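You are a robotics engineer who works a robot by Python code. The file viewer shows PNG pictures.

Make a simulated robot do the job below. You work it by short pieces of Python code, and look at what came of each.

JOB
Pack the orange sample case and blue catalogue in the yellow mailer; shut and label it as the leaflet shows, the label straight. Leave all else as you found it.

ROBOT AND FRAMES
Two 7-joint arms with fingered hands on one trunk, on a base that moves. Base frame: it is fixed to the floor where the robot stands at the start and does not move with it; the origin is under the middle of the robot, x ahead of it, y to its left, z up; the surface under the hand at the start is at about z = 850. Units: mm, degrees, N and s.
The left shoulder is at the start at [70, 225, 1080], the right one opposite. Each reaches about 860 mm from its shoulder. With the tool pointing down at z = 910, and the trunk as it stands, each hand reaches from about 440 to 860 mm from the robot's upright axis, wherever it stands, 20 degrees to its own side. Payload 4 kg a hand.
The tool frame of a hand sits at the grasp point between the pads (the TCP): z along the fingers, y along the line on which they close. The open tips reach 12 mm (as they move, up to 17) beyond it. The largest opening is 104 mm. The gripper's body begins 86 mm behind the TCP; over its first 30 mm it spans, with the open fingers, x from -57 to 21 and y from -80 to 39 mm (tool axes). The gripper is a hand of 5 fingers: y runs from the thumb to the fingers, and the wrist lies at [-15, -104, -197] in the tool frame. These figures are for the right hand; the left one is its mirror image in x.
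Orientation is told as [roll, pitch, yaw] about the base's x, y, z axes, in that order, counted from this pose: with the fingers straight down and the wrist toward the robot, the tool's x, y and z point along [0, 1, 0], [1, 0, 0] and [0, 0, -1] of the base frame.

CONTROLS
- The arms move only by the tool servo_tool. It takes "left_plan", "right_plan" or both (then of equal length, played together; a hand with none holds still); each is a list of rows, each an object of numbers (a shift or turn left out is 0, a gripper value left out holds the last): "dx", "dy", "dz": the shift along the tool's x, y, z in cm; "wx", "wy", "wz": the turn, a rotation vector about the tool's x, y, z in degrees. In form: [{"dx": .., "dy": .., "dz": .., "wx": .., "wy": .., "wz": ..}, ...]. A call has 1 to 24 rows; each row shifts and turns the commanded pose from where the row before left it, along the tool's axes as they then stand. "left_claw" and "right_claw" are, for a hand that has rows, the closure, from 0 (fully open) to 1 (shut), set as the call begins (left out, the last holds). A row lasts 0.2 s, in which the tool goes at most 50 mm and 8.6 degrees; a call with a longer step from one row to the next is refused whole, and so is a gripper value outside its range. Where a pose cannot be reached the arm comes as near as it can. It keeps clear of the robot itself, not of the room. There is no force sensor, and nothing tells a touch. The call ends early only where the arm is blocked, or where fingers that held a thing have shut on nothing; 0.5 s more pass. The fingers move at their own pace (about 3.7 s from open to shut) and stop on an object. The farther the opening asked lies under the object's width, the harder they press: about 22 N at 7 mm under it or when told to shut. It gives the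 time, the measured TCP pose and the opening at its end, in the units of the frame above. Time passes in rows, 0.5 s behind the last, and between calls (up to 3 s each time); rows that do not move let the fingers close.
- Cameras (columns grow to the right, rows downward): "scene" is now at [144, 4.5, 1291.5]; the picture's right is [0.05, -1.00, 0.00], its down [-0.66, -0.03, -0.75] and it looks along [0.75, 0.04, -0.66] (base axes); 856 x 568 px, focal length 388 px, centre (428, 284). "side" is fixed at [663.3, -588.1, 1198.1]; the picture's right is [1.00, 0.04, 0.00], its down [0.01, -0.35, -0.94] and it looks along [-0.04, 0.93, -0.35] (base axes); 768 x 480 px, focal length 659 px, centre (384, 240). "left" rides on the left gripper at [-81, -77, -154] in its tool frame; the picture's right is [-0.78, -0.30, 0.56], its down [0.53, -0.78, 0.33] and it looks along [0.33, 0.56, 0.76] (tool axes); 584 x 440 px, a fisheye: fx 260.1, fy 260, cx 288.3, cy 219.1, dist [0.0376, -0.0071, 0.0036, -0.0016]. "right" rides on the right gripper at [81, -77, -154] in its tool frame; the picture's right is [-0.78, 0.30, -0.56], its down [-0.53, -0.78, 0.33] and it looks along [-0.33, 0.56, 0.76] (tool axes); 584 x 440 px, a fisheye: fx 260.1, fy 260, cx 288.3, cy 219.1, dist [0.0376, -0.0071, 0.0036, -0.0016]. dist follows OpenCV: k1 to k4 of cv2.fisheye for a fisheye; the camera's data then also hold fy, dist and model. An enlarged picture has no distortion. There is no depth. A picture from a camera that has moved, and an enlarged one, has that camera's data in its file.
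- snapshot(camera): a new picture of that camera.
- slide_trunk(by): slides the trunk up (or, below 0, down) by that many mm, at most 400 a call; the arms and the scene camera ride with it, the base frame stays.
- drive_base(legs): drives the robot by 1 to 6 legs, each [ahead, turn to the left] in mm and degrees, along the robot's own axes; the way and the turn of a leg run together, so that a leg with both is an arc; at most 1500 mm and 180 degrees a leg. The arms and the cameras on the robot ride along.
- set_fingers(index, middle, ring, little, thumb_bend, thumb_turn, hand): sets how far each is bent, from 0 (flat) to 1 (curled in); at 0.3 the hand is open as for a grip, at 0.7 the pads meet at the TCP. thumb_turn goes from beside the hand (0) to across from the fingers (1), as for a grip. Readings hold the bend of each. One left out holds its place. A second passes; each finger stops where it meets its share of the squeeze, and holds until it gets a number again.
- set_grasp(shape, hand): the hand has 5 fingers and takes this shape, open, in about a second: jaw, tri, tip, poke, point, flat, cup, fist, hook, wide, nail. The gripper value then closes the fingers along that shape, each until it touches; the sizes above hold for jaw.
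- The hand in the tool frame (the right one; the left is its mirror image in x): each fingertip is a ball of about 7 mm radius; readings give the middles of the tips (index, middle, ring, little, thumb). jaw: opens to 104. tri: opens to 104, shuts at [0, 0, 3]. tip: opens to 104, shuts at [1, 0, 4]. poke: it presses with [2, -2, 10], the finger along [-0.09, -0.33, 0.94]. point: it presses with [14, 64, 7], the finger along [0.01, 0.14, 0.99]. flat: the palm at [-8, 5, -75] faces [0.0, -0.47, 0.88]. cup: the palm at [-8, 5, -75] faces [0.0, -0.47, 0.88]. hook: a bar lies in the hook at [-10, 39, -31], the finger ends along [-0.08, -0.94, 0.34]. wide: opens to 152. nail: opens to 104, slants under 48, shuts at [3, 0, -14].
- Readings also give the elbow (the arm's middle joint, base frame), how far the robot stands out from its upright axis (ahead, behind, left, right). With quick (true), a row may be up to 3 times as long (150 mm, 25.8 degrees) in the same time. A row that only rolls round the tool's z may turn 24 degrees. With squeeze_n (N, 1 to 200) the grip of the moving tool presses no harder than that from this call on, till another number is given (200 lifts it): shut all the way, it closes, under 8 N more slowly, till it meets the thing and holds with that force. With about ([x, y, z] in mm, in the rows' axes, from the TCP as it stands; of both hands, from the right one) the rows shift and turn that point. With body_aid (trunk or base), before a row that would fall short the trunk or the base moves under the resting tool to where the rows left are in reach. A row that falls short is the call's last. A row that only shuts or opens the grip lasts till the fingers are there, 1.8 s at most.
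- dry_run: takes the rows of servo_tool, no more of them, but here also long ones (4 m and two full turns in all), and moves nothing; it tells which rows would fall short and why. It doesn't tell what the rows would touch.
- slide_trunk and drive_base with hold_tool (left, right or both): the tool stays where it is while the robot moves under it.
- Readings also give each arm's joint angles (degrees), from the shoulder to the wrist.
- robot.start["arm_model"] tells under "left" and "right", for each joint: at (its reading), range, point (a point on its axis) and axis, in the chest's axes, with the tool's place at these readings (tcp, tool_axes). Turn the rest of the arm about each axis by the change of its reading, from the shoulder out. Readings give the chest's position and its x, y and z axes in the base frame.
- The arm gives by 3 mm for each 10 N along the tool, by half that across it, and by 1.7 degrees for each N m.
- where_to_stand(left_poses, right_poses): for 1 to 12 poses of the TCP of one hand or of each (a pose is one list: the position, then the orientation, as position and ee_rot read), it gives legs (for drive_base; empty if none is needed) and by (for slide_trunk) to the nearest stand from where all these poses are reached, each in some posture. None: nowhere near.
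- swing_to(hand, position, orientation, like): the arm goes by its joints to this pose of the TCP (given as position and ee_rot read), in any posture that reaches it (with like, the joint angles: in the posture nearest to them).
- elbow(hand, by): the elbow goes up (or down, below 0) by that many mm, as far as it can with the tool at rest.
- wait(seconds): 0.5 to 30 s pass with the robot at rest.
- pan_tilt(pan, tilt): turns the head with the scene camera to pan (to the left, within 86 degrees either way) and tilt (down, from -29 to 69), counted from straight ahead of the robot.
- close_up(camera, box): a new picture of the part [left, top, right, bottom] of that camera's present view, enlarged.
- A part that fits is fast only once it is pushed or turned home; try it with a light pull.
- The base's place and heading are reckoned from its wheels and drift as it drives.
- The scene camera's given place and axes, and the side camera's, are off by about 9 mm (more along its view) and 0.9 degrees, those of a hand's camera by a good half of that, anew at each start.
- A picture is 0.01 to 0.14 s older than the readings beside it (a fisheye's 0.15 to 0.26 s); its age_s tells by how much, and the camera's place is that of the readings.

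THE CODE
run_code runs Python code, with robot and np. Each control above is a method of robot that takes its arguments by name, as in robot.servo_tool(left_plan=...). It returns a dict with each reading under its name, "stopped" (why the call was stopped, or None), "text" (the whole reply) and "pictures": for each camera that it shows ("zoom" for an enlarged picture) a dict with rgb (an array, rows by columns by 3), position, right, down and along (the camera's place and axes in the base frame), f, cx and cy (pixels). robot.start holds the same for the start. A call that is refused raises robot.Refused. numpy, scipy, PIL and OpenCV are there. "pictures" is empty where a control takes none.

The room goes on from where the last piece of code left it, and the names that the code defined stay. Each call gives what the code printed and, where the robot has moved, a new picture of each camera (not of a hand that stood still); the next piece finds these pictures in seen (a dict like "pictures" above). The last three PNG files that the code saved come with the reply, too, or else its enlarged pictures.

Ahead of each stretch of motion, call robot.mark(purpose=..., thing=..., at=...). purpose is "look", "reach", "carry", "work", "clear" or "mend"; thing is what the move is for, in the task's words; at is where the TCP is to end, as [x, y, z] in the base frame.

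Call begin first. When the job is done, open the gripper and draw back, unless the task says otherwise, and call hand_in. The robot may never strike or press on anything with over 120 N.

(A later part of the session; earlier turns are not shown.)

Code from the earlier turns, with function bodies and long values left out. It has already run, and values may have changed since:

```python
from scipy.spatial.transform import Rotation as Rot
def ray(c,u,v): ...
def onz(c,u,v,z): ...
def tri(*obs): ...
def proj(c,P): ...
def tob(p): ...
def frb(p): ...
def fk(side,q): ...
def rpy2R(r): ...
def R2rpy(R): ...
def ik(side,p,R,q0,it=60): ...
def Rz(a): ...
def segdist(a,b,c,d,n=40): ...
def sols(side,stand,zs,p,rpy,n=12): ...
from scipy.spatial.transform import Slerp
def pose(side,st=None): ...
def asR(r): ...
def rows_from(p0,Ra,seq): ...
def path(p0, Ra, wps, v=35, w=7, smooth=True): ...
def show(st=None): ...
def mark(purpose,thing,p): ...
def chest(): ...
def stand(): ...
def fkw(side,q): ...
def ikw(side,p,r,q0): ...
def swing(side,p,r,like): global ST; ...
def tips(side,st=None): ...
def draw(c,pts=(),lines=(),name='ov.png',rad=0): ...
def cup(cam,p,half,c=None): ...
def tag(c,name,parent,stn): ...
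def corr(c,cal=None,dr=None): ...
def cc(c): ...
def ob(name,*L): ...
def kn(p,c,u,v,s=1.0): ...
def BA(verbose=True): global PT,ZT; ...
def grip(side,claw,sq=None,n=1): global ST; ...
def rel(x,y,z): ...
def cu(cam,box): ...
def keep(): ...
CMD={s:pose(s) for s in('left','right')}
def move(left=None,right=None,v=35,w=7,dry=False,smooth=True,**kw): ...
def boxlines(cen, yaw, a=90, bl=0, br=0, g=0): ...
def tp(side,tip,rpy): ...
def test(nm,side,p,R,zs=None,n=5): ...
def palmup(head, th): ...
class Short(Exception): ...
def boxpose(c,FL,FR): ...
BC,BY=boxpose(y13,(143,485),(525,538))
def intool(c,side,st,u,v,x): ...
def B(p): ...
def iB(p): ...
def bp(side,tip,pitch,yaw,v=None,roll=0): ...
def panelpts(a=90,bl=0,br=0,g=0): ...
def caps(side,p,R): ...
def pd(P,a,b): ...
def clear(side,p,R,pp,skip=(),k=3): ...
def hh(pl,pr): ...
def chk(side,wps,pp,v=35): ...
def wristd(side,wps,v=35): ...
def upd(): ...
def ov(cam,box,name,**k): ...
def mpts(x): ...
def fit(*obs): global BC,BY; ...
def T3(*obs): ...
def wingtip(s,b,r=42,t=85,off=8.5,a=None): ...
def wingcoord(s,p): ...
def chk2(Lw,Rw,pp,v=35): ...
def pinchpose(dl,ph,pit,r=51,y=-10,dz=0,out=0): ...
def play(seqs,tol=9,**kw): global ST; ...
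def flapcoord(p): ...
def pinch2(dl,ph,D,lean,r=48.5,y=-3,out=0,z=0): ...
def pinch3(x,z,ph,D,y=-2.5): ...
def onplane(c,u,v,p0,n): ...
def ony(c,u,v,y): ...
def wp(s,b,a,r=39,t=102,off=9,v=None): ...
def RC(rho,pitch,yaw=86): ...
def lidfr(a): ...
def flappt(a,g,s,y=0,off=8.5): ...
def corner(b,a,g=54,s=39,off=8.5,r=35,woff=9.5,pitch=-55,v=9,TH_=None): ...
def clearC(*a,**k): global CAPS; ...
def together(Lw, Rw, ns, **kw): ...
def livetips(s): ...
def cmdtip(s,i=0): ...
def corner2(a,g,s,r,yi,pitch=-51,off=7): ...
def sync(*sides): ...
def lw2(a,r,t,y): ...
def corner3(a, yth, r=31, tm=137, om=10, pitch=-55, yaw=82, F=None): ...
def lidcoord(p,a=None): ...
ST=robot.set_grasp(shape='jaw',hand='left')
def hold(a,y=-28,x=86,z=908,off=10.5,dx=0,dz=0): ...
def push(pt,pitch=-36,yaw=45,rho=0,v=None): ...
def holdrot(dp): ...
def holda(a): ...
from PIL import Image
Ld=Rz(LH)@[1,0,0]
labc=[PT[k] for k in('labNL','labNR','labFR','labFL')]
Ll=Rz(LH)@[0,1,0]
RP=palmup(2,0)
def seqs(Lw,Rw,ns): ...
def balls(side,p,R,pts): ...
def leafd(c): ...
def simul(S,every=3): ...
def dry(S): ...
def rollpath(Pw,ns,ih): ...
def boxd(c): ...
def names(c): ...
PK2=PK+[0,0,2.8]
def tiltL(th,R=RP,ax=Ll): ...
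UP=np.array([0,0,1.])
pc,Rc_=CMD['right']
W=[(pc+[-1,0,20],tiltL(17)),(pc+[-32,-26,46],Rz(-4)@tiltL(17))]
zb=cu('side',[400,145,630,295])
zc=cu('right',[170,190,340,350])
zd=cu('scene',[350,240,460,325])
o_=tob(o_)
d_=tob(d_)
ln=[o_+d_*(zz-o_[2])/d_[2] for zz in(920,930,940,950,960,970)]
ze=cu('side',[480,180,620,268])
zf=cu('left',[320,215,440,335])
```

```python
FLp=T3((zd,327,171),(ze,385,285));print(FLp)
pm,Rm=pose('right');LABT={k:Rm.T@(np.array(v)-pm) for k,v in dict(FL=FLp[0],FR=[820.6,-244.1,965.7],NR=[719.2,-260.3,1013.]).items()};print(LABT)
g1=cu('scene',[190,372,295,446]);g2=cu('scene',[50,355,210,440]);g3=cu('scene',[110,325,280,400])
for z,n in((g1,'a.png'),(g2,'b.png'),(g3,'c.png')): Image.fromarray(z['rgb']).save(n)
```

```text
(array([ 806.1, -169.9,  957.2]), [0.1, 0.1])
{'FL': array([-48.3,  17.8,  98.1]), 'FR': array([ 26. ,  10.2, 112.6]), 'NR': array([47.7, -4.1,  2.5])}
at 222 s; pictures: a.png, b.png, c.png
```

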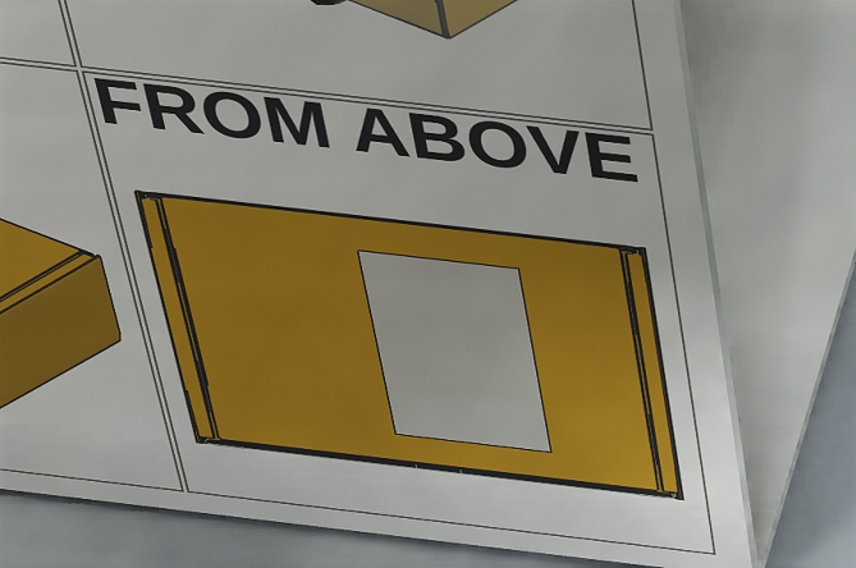

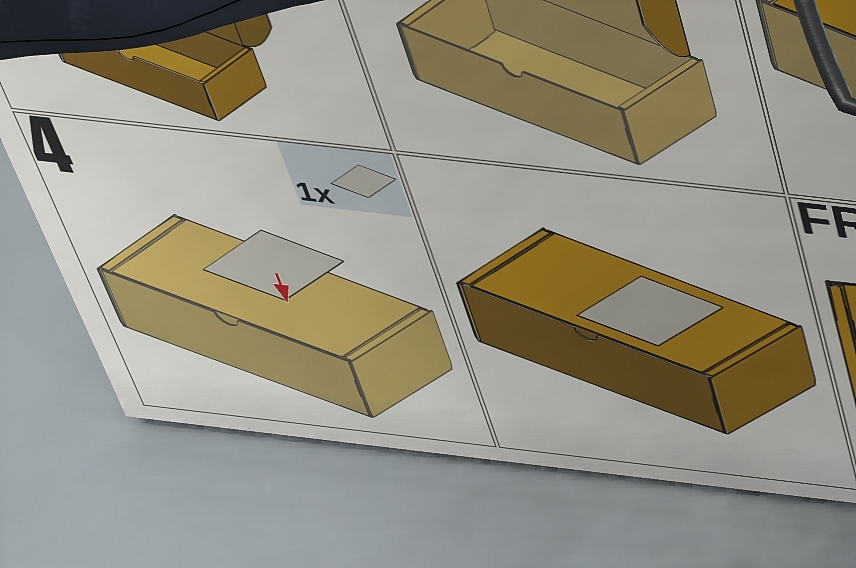

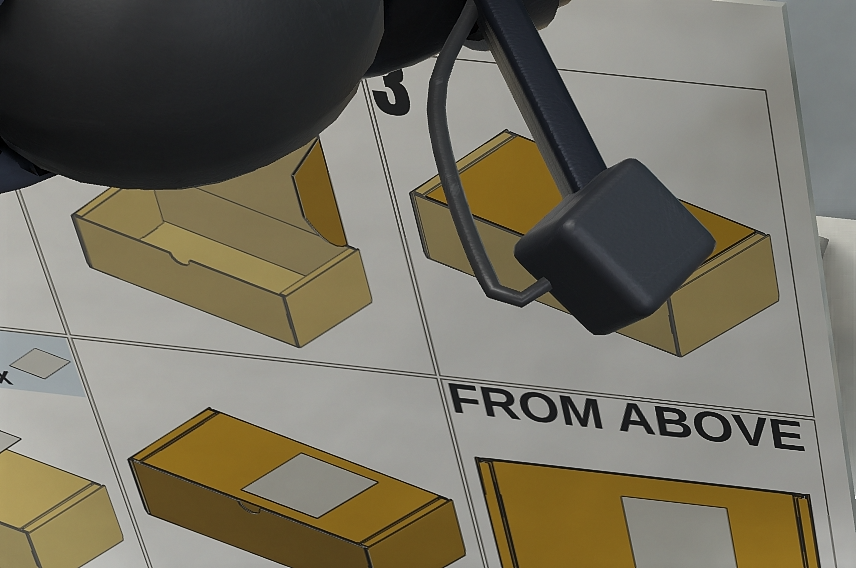

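```python
import cv2
H=cv2.getPerspectiveTransform(np.float32([[135,190],[644,248],[683,499],[197,442]]),np.float32([[77.5,119],[77.5,-119],[-77.5,-119],[-77.5,119]]))
Q=cv2.perspectiveTransform(np.float32([[[358,250],[519,268],[551,452],[395,434]]]),H)[0];print(Q,Q.mean(0))
def putpose(slope,far):
    ey=LABT['FL']-LABT['FR'];ey/=np.linalg.norm(ey);ex=LABT['FR']-LABT['NR'];ex-=ey*(ex@ey);ex/=np.linalg.norm(ex)
    M=np.array([ex,ey,np.cross(ex,ey)]).T
    R=Rz(BY)@Rot.from_euler('y',slope,degrees=True).as_matrix()@M.T
    return B(far)-R@(LABT['FL']+LABT['FR'])/2,R
UND=np.array([[-9,39,-33],[9,33,-30],[-9,25,-9],[9,21,-10],[10,42,-75],[-10,42,-78],[-30,40,-80],[-48,35,-85],[-30,15,-30],[-48,12,-42]])
for slope in(18,20,22,25):
    p,R=putpose(slope,[56,-20,922]);print(slope,iB(p),'z',R[:,2].round(2).tolist(),'x',R[:,0].round(2).tolist(),ikw('right',p,R,ST['right_joint angles']));print(iB(p+UND@R.T)[:,[0,2]].round().tolist())
PH,RH=putpose(22,[56,-20,937])
pc,Rc_=CMD['right'];slp=Slerp([0,1],Rot.from_matrix([Rc_,RH]))
Rw=[(pc+(PH-pc)*[.5,.5,.15],slp(.5).as_matrix()),(PH,RH),(PH,RH)]
RLP=rpy2R([0,0,BY-90]);pl,Rl=CMD['left'];sll=Slerp([0,1],Rot.from_matrix([Rl,RLP]))
Lw=[([648,-125,1160],sll(.3).as_matrix()),([655,-245,1080],sll(.8).as_matrix()),([652,-295,1035],sll(.95).as_matrix())]
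S=seqs(Lw,Rw,[6,7,3]);simul(S,2);dry(S)
```

```text
[[ 56.5  17.8]
 [ 56.8 -57.9]
 [-56.8 -57.5]
 [-57.   18.4]] [ -0.1 -19.8]
18 [-44.9 -12.3 956.3] z [0.95, -0.24, -0.2] x [-0.26, -0.96, -0.06] (array([ 29.9,  19.8, -97.6, 105.9, -12.4, -95.2, -68.2]), np.float64(8.561268409639385e-05))
[[-82.0, 925.0], [-82.0, 930.0], [-56.0, 934.0], [-60.0, 937.0], [-127.0, 930.0], [-126.0, 932.0], [-123.0, 935.0], [-123.0, 942.0], [-70.0, 950.0], [-78.0, 956.0]]
20 [-43.6 -12.3 959.8] z [0.94, -0.24, -0.24] x [-0.26, -0.96, -0.05] (array([ 30.3,  20.1, -96.4, 107.1,  -9.8, -95.5, -69.6]), np.float64(8.558194108344395e-05))
[[-82.0, 930.0], [-81.0, 934.0], [-56.0, 938.0], [-60.0, 941.0], [-126.0, 936.0], [-125.0, 938.0], [-122.0, 942.0], [-122.0, 948.0], [-69.0, 954.0], [-76.0, 961.0]]
22 [-42.3 -12.3 963.3] z [0.93, -0.24, -0.27] x [-0.26, -0.96, -0.05] (array([ 30.8,  20.4, -95. , 108.2,  -7.1, -95.7, -71. ]), np.float64(8.746913040372017e-05))
[[-81.0, 935.0], [-81.0, 939.0], [-55.0, 942.0], [-59.0, 945.0], [-126.0, 943.0], [-124.0, 944.0], [-122.0, 948.0], [-121.0, 955.0], [-68.0, 958.0], [-75.0, 965.0]]
25 [-40.  -12.3 968.4] z [0.92, -0.24, -0.32] x [-0.27, -0.96, -0.04] (array([ 31.4,  20.8, -92.9, 109.6,  -3. , -96.2, -73. ]), np.float64(9.107973098063442e-05))
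[[-81.0, 942.0], [-80.0, 946.0], [-54.0, 948.0], [-58.0, 951.0], [-125.0, 952.0], [-123.0, 954.0], [-120.0, 957.0], [-119.0, 964.0], [-66.0, 965.0], [-72.0, 972.0]]
1 gap 87 (3, 6) leaf 47 L [  97.   75. -127.  129.  -10.  -17.   82.] R [ 45.   2. -88.  85.   8. -87. -92.] e 0.000 0.000
3 gap 103 (7, 6) leaf 53 L [ 105.   70. -134.  127.   -2.  -12.   76.] R [ 43.   6. -89.  92.   6. -91. -88.] e 0.000 0.000
5 gap 121 (7, 6) leaf 62 L [ 111.   64. -140.  124.    2.   -8.   74.] R [ 40.  10. -90.  98.   4. -94. -84.] e 0.000 0.000
7 gap 140 (7, 6) leaf 78 L [ 113.   54. -143.  119.    5.   -3.   74.] R [ 37.  14. -91. 104.   0. -96. -80.] e 0.000 0.000
9 gap 135 (0, 3) leaf 107 L [ 110.   43. -143.  113.    6.    1.   75.] R [ 34.  18. -93. 108.  -3. -97. -76.] e 0.000 0.000
11 gap 118 (0, 3) leaf 137 L [ 107.   30. -143.  106.    7.    5.   76.] R [ 32.  20. -94. 111.  -6. -98. -73.] e 0.000 0.000
13 gap 89 (0, 3) leaf 149 L [ 104.   20. -144.   98.    7.   10.   78.] R [ 31.  21. -94. 111.  -6. -98. -72.] e 0.000 0.000
15 gap 64 (0, 3) leaf 167 L [ 100.   11. -145.   90.    7.   15.   79.] R [ 31.  21. -94. 111.  -6. -98. -72.] e 0.000 0.000
left max step 2.525820107656559 4.471347030219601
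right max step 2.1156233142530274 1.2846411877918669
every row is in reach
left fingertips at the last pose, as now bent (base frame): [[718.0, -157.0, 1033.0], [735.0, -154.0, 1032.0], [750.0, -150.0, 1037.0], [764.0, -143.0, 1056.0], [693.0, -43.0, 1031.0]]
right fingertips at the last pose, as now bent (base frame): [[633.0, -195.0, 974.0], [633.0, -178.0, 975.0], [568.0, -164.0, 1002.0], [562.0, -152.0, 1004.0], [635.0, -187.0, 985.0]]
at 222 s; pictures: scene, side
```

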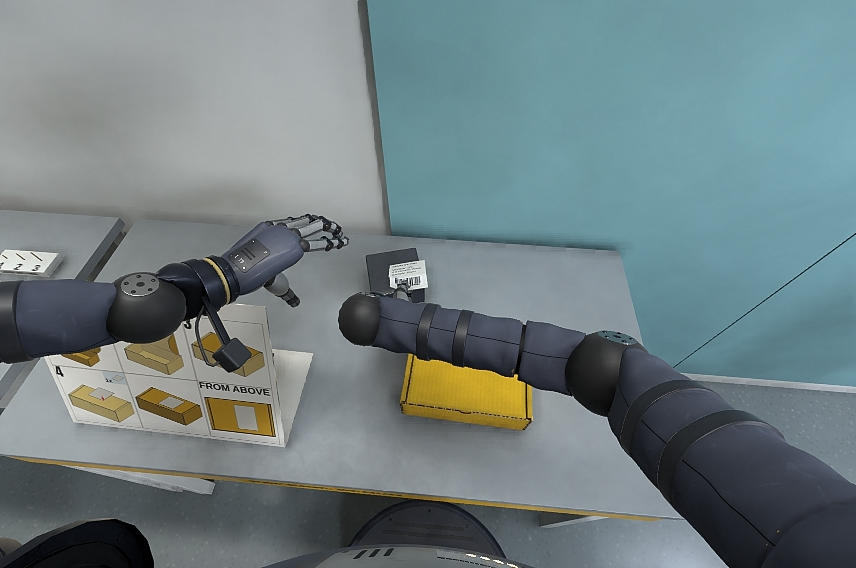

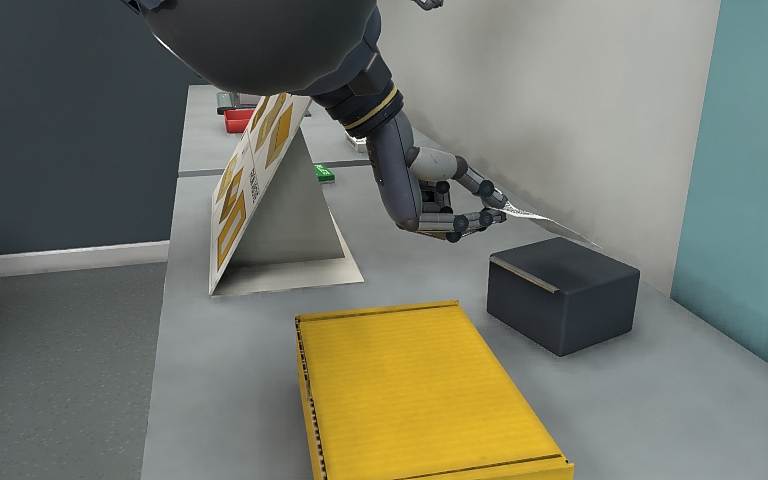

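```python
mark('carry','label',putpose(22,[56,-20,922])[0])
play(S,left_claw=0.62)
print(ST['right_bend'],ST['right_fingertips'],ST['left_fingertips'])
zb=cu('side',[270,240,590,460]);zc=cu('left',[290,130,500,340]);zd=cu('scene',[395,315,545,425])
for z,n in((zb,'a.png'),(zc,'b.png'),(zd,'c.png')): Image.fromarray(z['rgb']).save(n)
```

```text
left [ 652.8 -294.8 1035.5] [  1.1  -1.5 -90.8] open 37.3 elbow [ 564.7  -12.8 1468.1] q [  99.1   11.7 -143.5   89.4    2.4   14.8   82.3]
right [ 554.6 -356.2  977.7] [ -6.9  73.8 158.3] open 0.1 elbow [ 410.3 -611.7 1159.5] q [ 31.6  20.6 -93.9 110.6  -5.6 -98.  -72.8]
t 225.8 stopped None chest [ 173.9 -294.1 1430.1]
[0.7, 0.71, 1.0, 1.0, 0.7, 1.0] [[8.3, 3.1, 2.9], [-8.6, 3.7, 5.1], [-25.1, -5.6, -65.3], [-36.8, -4.1, -71.3], [0.1, -7.7, 2.7]] [[-6.3, 26.3, 5.3], [10.8, 26.3, 4.5], [27.1, 28.3, 0.3], [41.7, 29.1, -12.7], [0.2, -28.7, 2.7]]
at 226 s; pictures: scene, right, left, side, a.png, b.png, c.png
```

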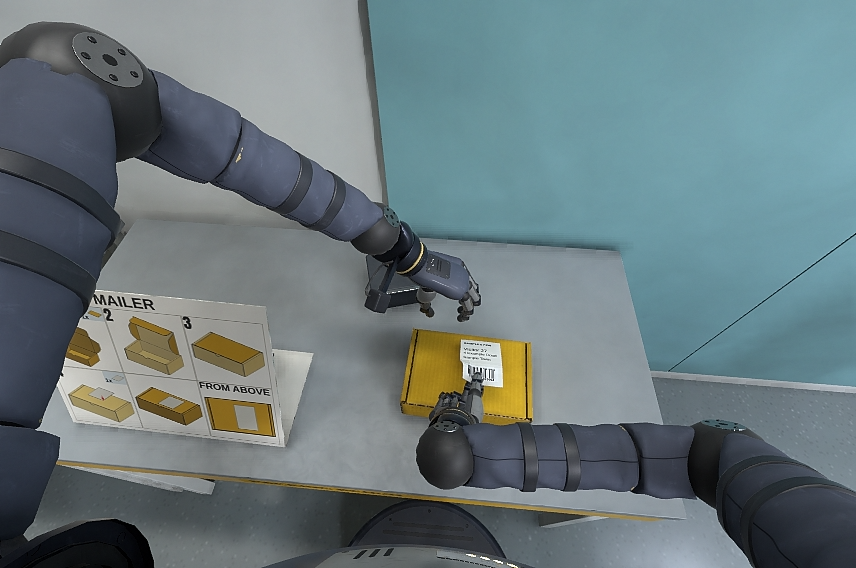

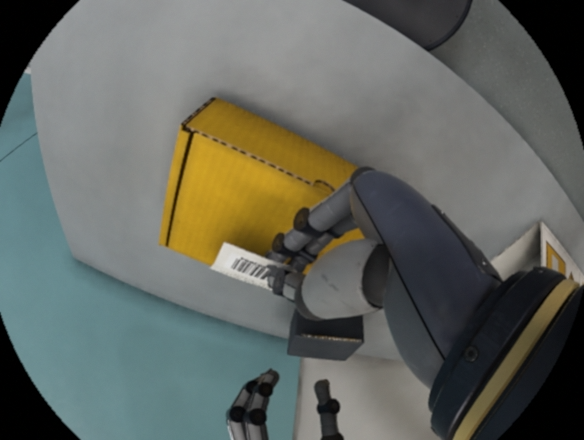

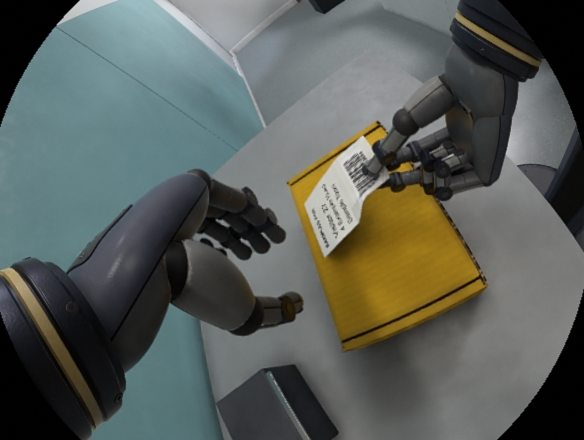

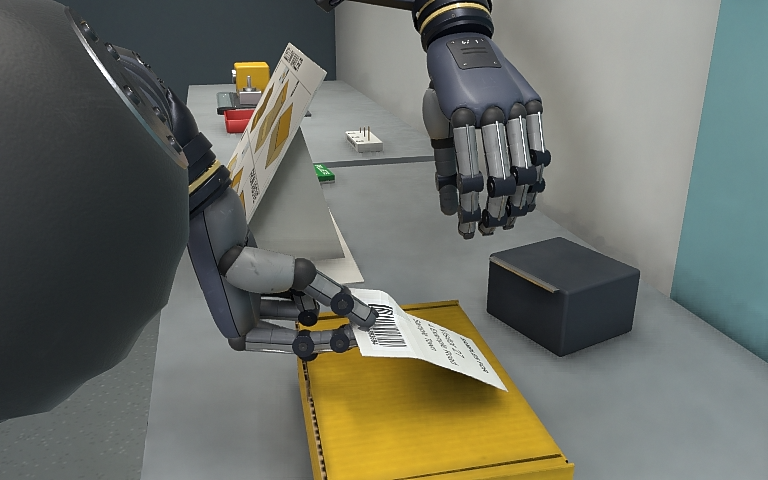

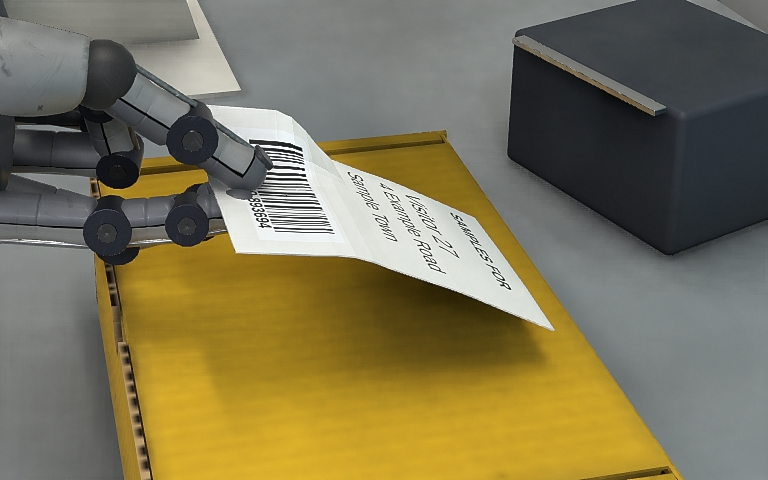

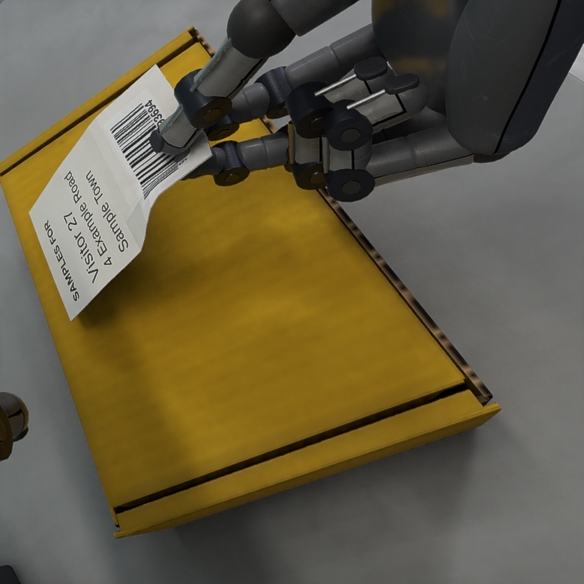

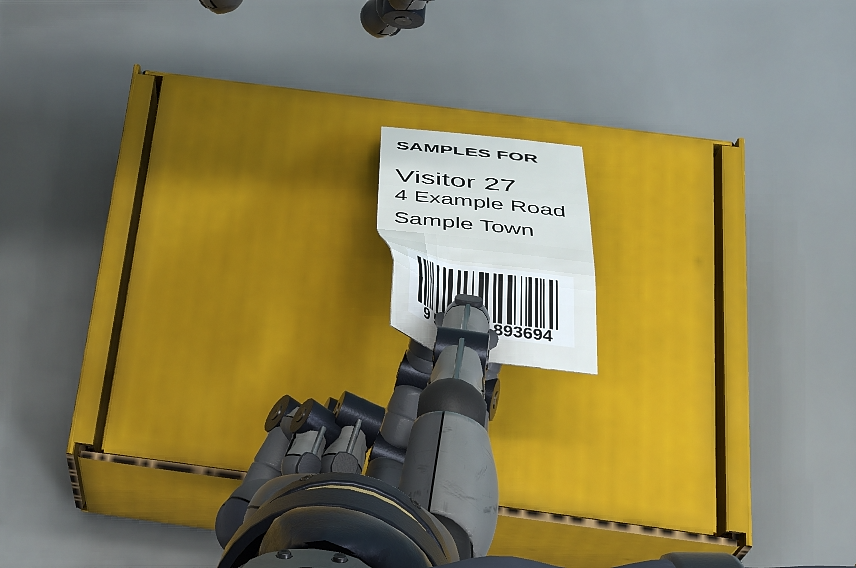

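```python
fit((zd,dict(FL=(66,453),BL=(134,65),BR=(745,138),FR=(752,546))),(zb,dict(BL=(446,130))))
C=dict(FL=T3((zd,381,127),(zb,474,217)),FR=T3((zd,582,146),(zb,554,330)),NR=T3((zd,597,374),(zb,237,253)),MR=T3((zd,594,270),(zb,355,257)),ML=T3((zd,377,229),(zb,333,161)))
for k,(p,e) in C.items(): print(k,iB(p),e)
print('3cam',iB(T3((zd,381,127),(zb,474,217),(zc,71,320))[0]),iB(T3((zd,582,146),(zb,554,330),(zc,29,213))[0]),iB(T3((zd,597,374),(zb,237,253),(zc,157,65))[0]),iB(T3((zd,391,324),(zc,211,157))[0]))
for k,px in dict(FL=(66,453),BL=(134,65),BR=(745,138),FR=(752,546)).items():
    o_,d_=ray(cc(zd),*px);o_=tob(o_);d_=tob(d_);print(k,iB(o_+d_*(921.5-o_[2])/d_[2]))
print(pose('right')[0]-CMD['right'][0])
```

```text
box [ 594.1 -347.2] -3.26 {'a': -0.6, 'bl': 88.0, 'br': 87.3, 'g': 91.6}
[('FL', 1.1), ('BL', 1.0), ('BR', 1.4), ('FR', 1.2), ('BL', 1.2)]
FL [ 57.   20.8 935.7] [0.3, 0.3]
FR [ 58.7 -55.4 936.5] [0.0, 0.0]
NR [-45.2 -56.9 978.1] [0.3, 0.3]
MR [ -7.4 -55.8 972.2] [1.0, 1.0]
ML [  2.4  19.8 965. ] [0.5, 0.5]
3cam [ 56.2  19.4 937.2] [ 58.  -56.  937.3] [-45.3 -57.2 978.4] [-42.5  12.7 993.2]
FL [-78.2 119.9 921.5]
BL [ 77.6 120.  921.5]
BR [  78.3 -120.3  921.5]
FR [ -78.  -120.1  921.5]
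[ 3.3  0.5 -0.6]
at 226 s; pictures: none, as the robot has not moved
```

```python
pc,Rc_=CMD['right'];far=(C['FL'][0]+C['FR'][0])/2;tgt=B([56.3,-20,922.8]);Q=Rz(-1.0)
P1=tgt+Q@(pc-far);R1=Q@Rc_;by=Rz(BY)@[0,1,0];bx=Rz(BY)@[1,0,0]
P2=P1-12*UP-3.5*bx;R2=tiltL(11,R1,by)
off=pose('right')[0]-pc;print(iB(P1+off),iB(P2+off),iB(P2+off+UND@R2.T)[:,[0,2]].round().tolist())
RLP=rpy2R([0,-2.5,BY-93]);LT=np.array(ST['left_fingertips'])
def lp(x,z,y=-20,R=None):
    R=RLP if R is None else R;return (B([x,y,z])-R@(LT[0]+LT[4])/2,R)
print(iB(lp(44,930)[0]+LT@RLP.T))
Lw=[lp(48,1000,12),lp(45,968,-16),lp(44,950)]
Rw=[(P1+5*UP,R1),(P1-2*UP,R1),(P2,R2)]
S=seqs(Lw,Rw,[3,3,4]);simul(S,2);dry(S)
```

```text
[-40.3 -12.1 964.4] [-43.8 -12.1 952.4] [[-87.0, 932.0], [-86.0, 936.0], [-60.0, 934.0], [-64.0, 938.0], [-130.0, 948.0], [-128.0, 949.0], [-124.0, 952.0], [-122.0, 959.0], [-70.0, 952.0], [-75.0, 960.0]]
[[ 39.3 -47.3 929.9]
 [ 56.4 -48.2 930.7]
 [ 72.6 -50.8 935. ]
 [ 87.1 -51.8 948. ]
 [ 48.7   7.3 930.1]]
1 gap 56 (0, 3) leaf 171 L [  95.    7. -142.   84.    2.   17.   82.] R [ 31.  20. -94. 110.  -7. -98. -71.] e 0.000 0.000
3 gap 58 (0, 3) leaf 175 L [  91.    3. -141.   78.    2.   19.   81.] R [ 30.  20. -94. 109.  -7. -97. -71.] e 0.000 0.000
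5 gap 56 (2, 3) leaf 172 L [  87.    1. -141.   74.    2.   18.   81.] R [ 30.  20. -95. 108.  -7. -96. -71.] e 0.001 0.000
7 gap 49 (2, 3) leaf 167 L [  85.   -0. -141.   72.    1.   19.   80.] R [ 31.  20. -92. 109.  -1. -96. -73.] e 0.000 0.000
9 gap 46 (2, 3) leaf 164 L [  84.   -0. -141.   71.    1.   19.   80.] R [ 31.  21. -89. 109.   5. -95. -76.] e 0.000 0.000
left max step 1.9762411747304072 1.9997135336314709
right max step 0.3027542286461803 2.750000000000002
every row is in reach
left fingertips at the last pose, as now bent (base frame): [[716.0, -204.0, 950.0], [733.0, -202.0, 951.0], [749.0, -200.0, 956.0], [764.0, -199.0, 968.0], [713.0, -149.0, 950.0]]
right fingertips at the last pose, as now bent (base frame): [[628.0, -198.0, 949.0], [627.0, -180.0, 948.0], [570.0, -164.0, 986.0], [564.0, -152.0, 989.0], [631.0, -189.0, 958.0]]
at 226 s; pictures: scene, side
```

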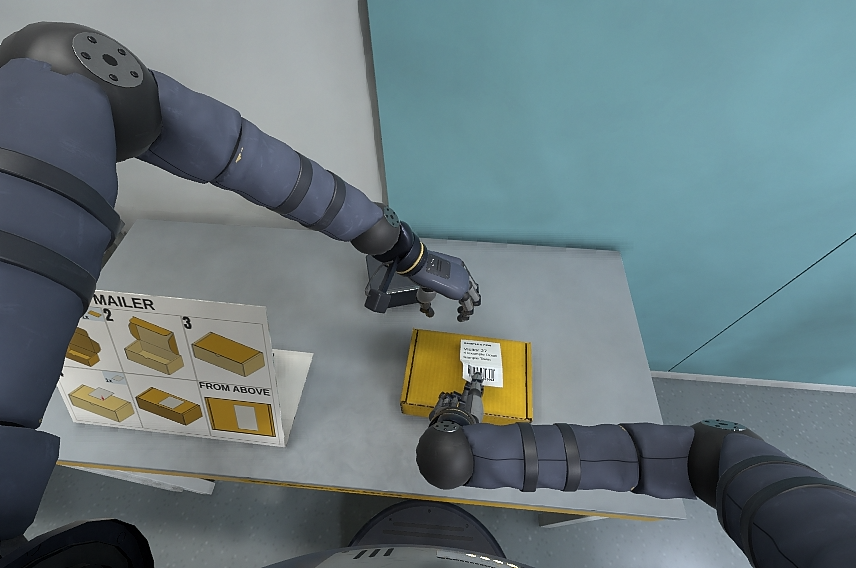

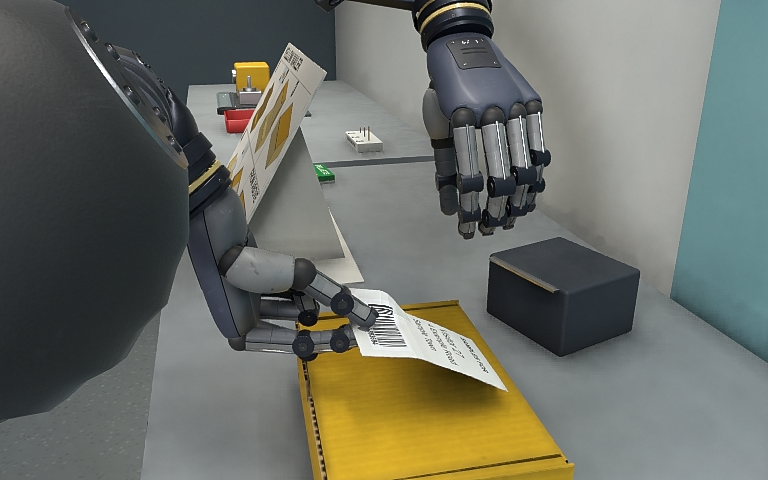

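```python
RLP=rpy2R([0,-2.5,BY-87])
Lw=[lp(48,1000,12),lp(43,968,-16),lp(41,950)]
S=seqs(Lw,Rw,[3,3,4])
mark('carry','label',P2)
play(S)
print(iB(tips('left')),iB(tips('right')))
zb=cu('side',[270,260,590,470]);zc=cu('left',[220,130,430,340]);zd=cu('scene',[395,315,545,425])
TG=[B([x,y,922.8]) for x,y in((57,18),(57,-58),(-57,-58),(-57,18),(57,18))]
for z,n in((zb,'a.png'),(zc,'b.png'),(zd,'c.png')): draw(cc(z),lines=[TG],name=n)
```

```text
left [ 636.6 -371.5  953.5] [  0.4  -2.6 -90.8] open 37.3 elbow [ 569.   -74.1 1383.5] q [  84.3    0.8 -140.8   74.6    3.2   12.    81.5]
right [ 547.4 -357.   953. ] [  0.4  63.3 164. ] open 0.1 elbow [ 410.3 -611.7 1159.5] q [ 31.2  20.6 -89.2 108.3   6.  -95.2 -76.2]
t 228.3 stopped None chest [ 174.  -294.5 1430.1]
[[ 38.8 -48.6 949.4]
 [ 55.8 -47.8 950.3]
 [ 72.2 -48.9 954.7]
 [ 86.7 -48.5 967.8]
 [ 42.9   6.7 949.5]] [[-45.6 -21.7 948.6]
 [-41.2  -3.9 948.8]
 [-94.7  24.8 987.3]
 [-97.9  37.6 988.6]
 [-40.3 -13.8 958.7]]
at 228 s; pictures: scene, right, left, side, a.png, b.png, c.png
```

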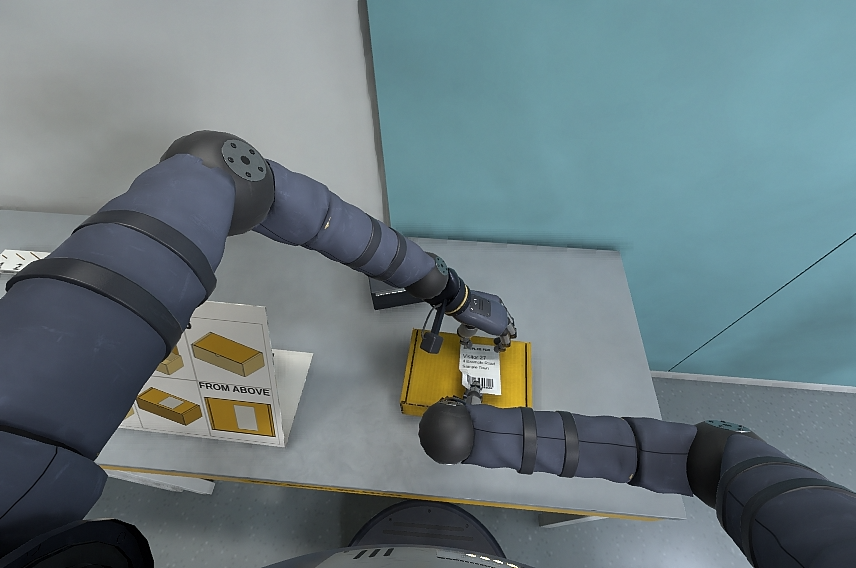

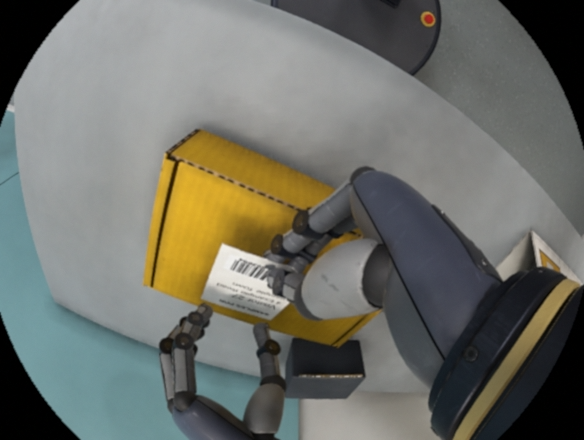

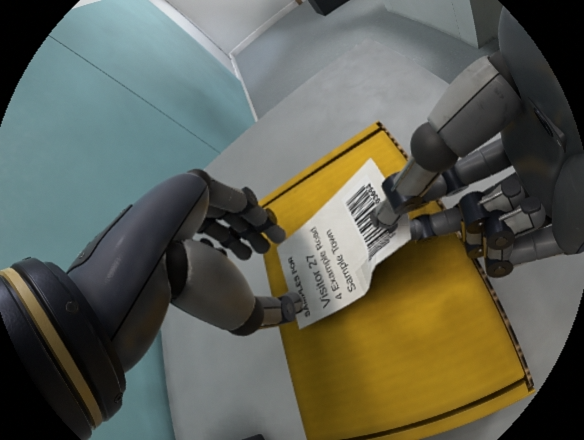

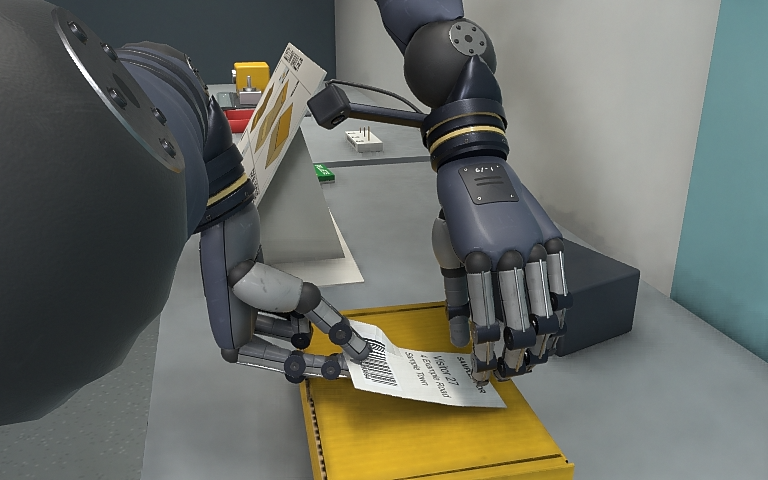

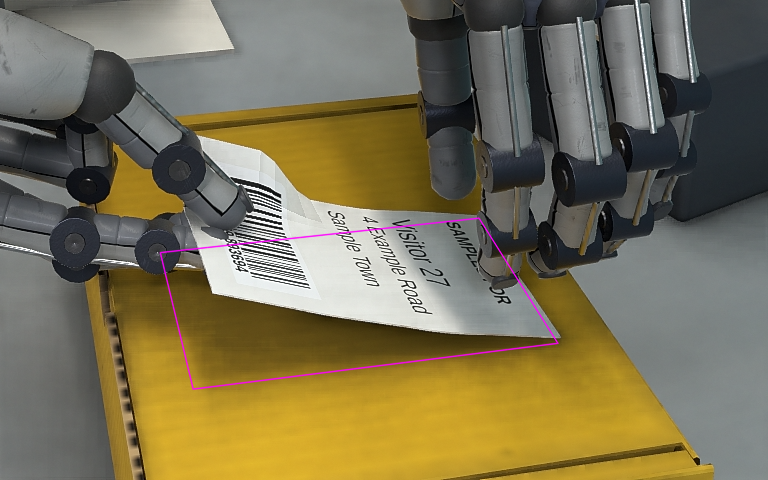

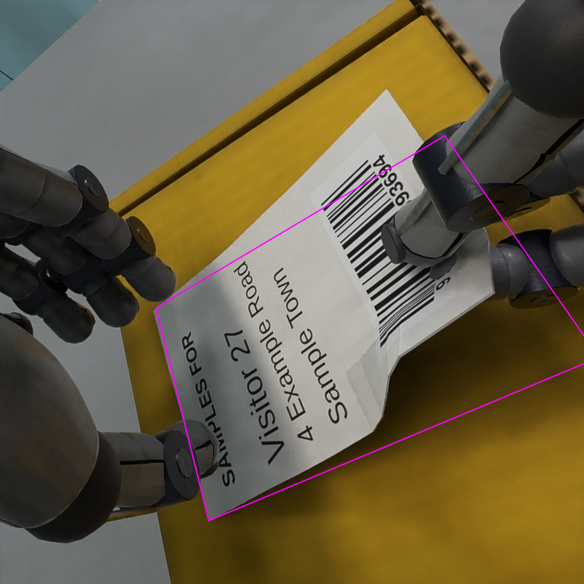

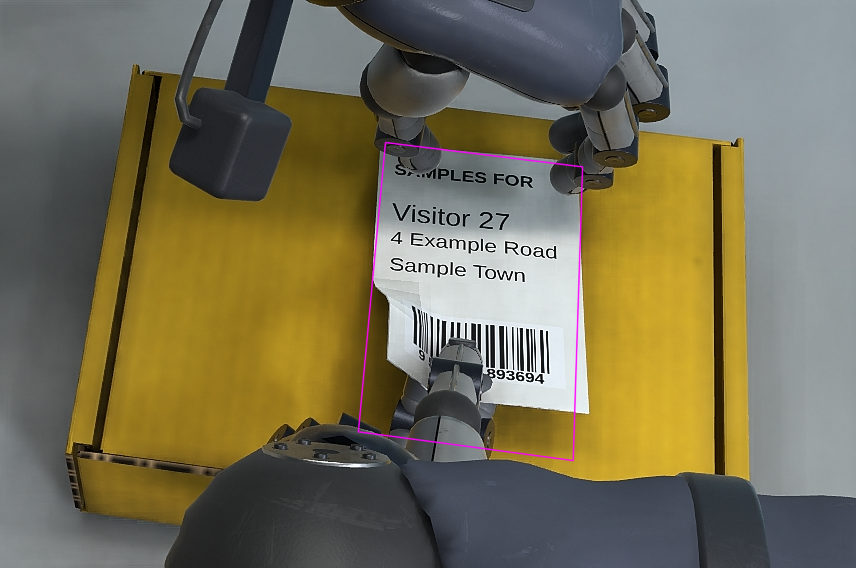

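```python
nr=iB(T3((zd,590,414),(zb,213,293),(zc,386,90))[0]);fr=iB(T3((zb,561,338),(zc,153,309))[0]);print(nr,fr)
ang=np.degrees(np.arctan2(fr[1]-nr[1],114));print(ang)
if abs(ang)<1.5:
    mark('work','label',lp(42,927,-18)[0])
    together([lp(42,934,-18),lp(42,927,-18),lp(42,927,-18)],None,[3,3,1])
    print(iB(tips('left')),ST['left_fingertips'],pose('left')[0]-CMD['left'][0])
    zb=cu('side',[270,260,590,470]);zc=cu('left',[220,130,430,340]);zd=cu('scene',[395,315,545,425])
    for z,n in((zb,'a.png'),(zc,'b.png'),(zd,'c.png')): draw(cc(z),lines=[TG],name=n)
```

```text
[-50.3 -58.7 955.2] [ 58.1 -57.4 923.8]
0.6473324845366975
left [ 639.4 -369.6  936.3] [  0.4  -2.2 -90.8] open 38.5 elbow [ 563.8  -77.3 1368.8] q [  81.7    0.1 -141.2   71.1    2.9   12.8   80.7]
right [ 547.4 -356.9  953. ] [  0.4  63.3 164. ] open 0.1 elbow [ 410.3 -611.7 1159.5] q [ 31.2  20.6 -89.2 108.2   6.  -95.1 -76.2]
t 230.1 stopped None chest [ 172.1 -293.9 1430.5]
[[ 41.4 -46.5 932. ]
 [ 58.5 -45.7 932.9]
 [ 74.8 -46.8 937.3]
 [ 89.3 -46.5 950.4]
 [ 45.6   6.6 932.9]] [[-6.3, 26.3, 5.3], [10.8, 26.3, 4.5], [27.1, 28.3, 0.3], [41.7, 29.1, -12.7], [0.2, -26.5, 2.4]] [ 1.4 -1.   5.3]
at 230 s; pictures: scene, left, side, a.png, b.png, c.png
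```

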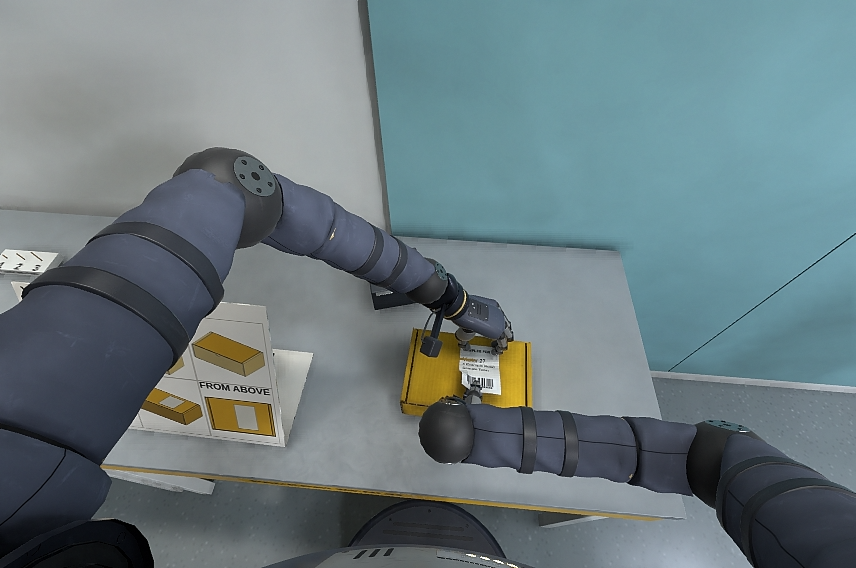

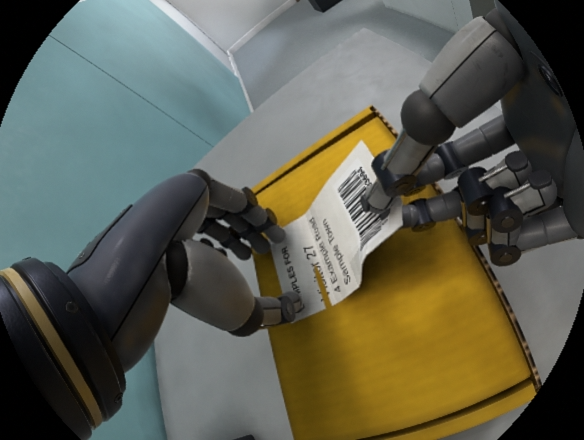

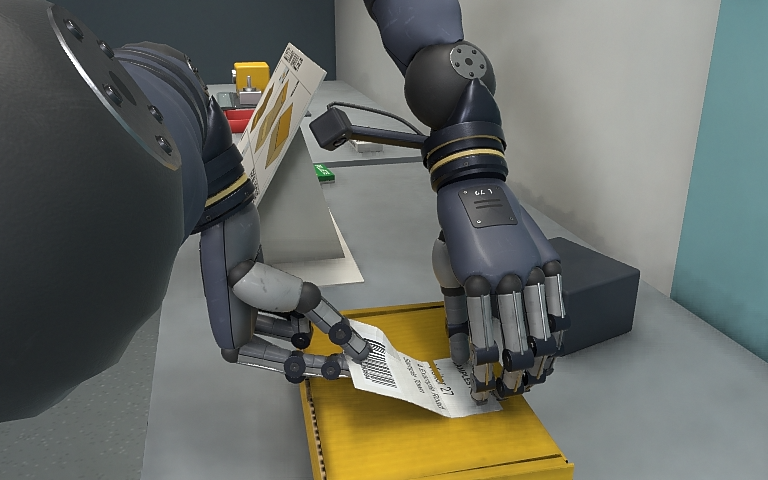

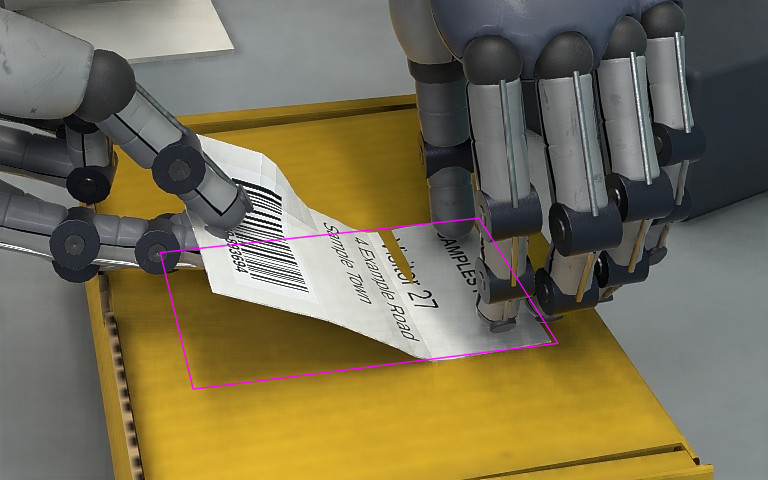

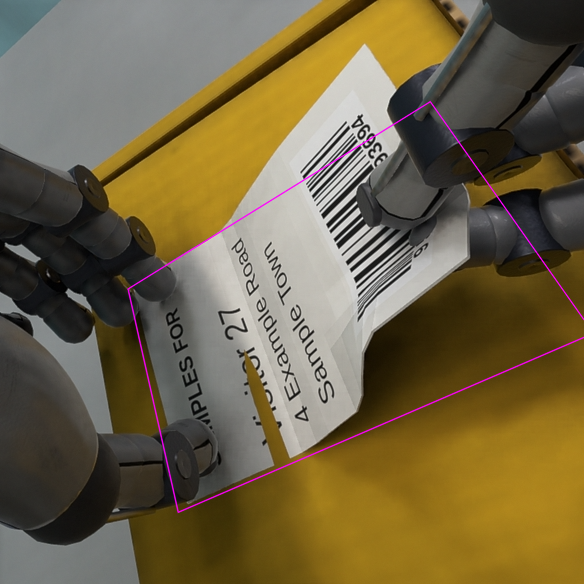

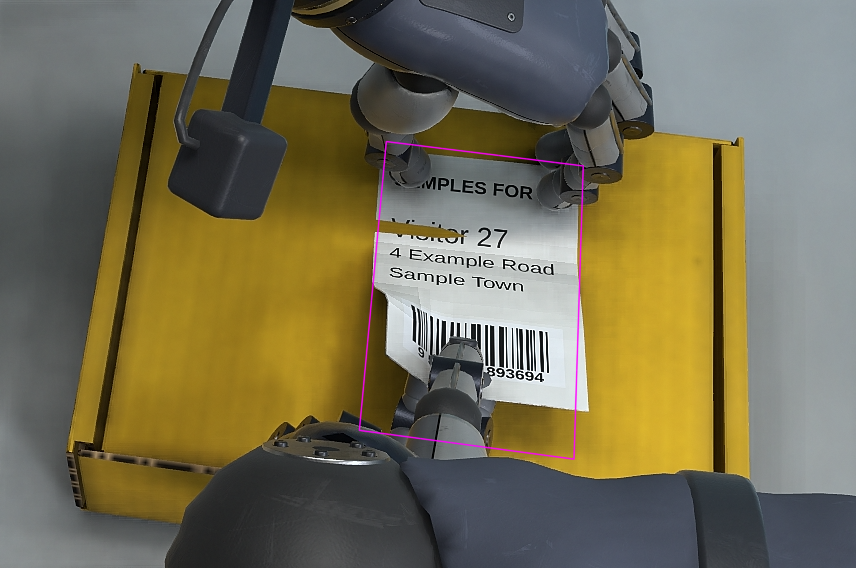

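```python
pc,Rc_=CMD['right']
W=[(pc+1.5*UP,Rc_),(pc+2*UP-32*bx,Rc_)]
mark('clear','label',W[-1][0])
together(None,W,[4,6],right_claw=0.86)
print(iB(tips('right')),ST['right_fingertips'])
zb=cu('side',[270,260,590,470]);zc=cu('left',[220,130,430,340]);zd=cu('scene',[395,315,545,425])
for z,n in((zb,'a.png'),(zc,'b.png'),(zd,'c.png')): draw(cc(z),lines=[TG],name=n)
```

```text
left [ 637.1 -369.9  937.2] [  0.4  -2.3 -90.8] open 38.6 elbow [ 566.6  -77.7 1365.2] q [  81.6    0.1 -141.1   71.1    2.9   12.8   80.7]
right [ 516.2 -355.   954. ] [  0.4  63.3 164. ] open 15.5 elbow [ 394.9 -614.2 1156. ] q [ 28.8  20.3 -91.4 111.1   3.1 -98.1 -73.8]
t 234.0 stopped None chest [ 171.6 -294.1 1430.5]
[[ -82.8  -19.5  940.6]
 [ -78.3   -3.4  940.5]
 [-116.1   23.2  985. ]
 [-119.9   34.6  988.6]
 [ -68.   -14.3  966.3]] [[8.4, 13.7, 2.7], [-8.3, 13.4, 3.4], [-25.5, -7.2, -54.9], [-35.7, -7.6, -62.2], [0.1, -15.3, 3.0]]
at 234 s; pictures: scene, right, side, a.png, b.png, c.png
```

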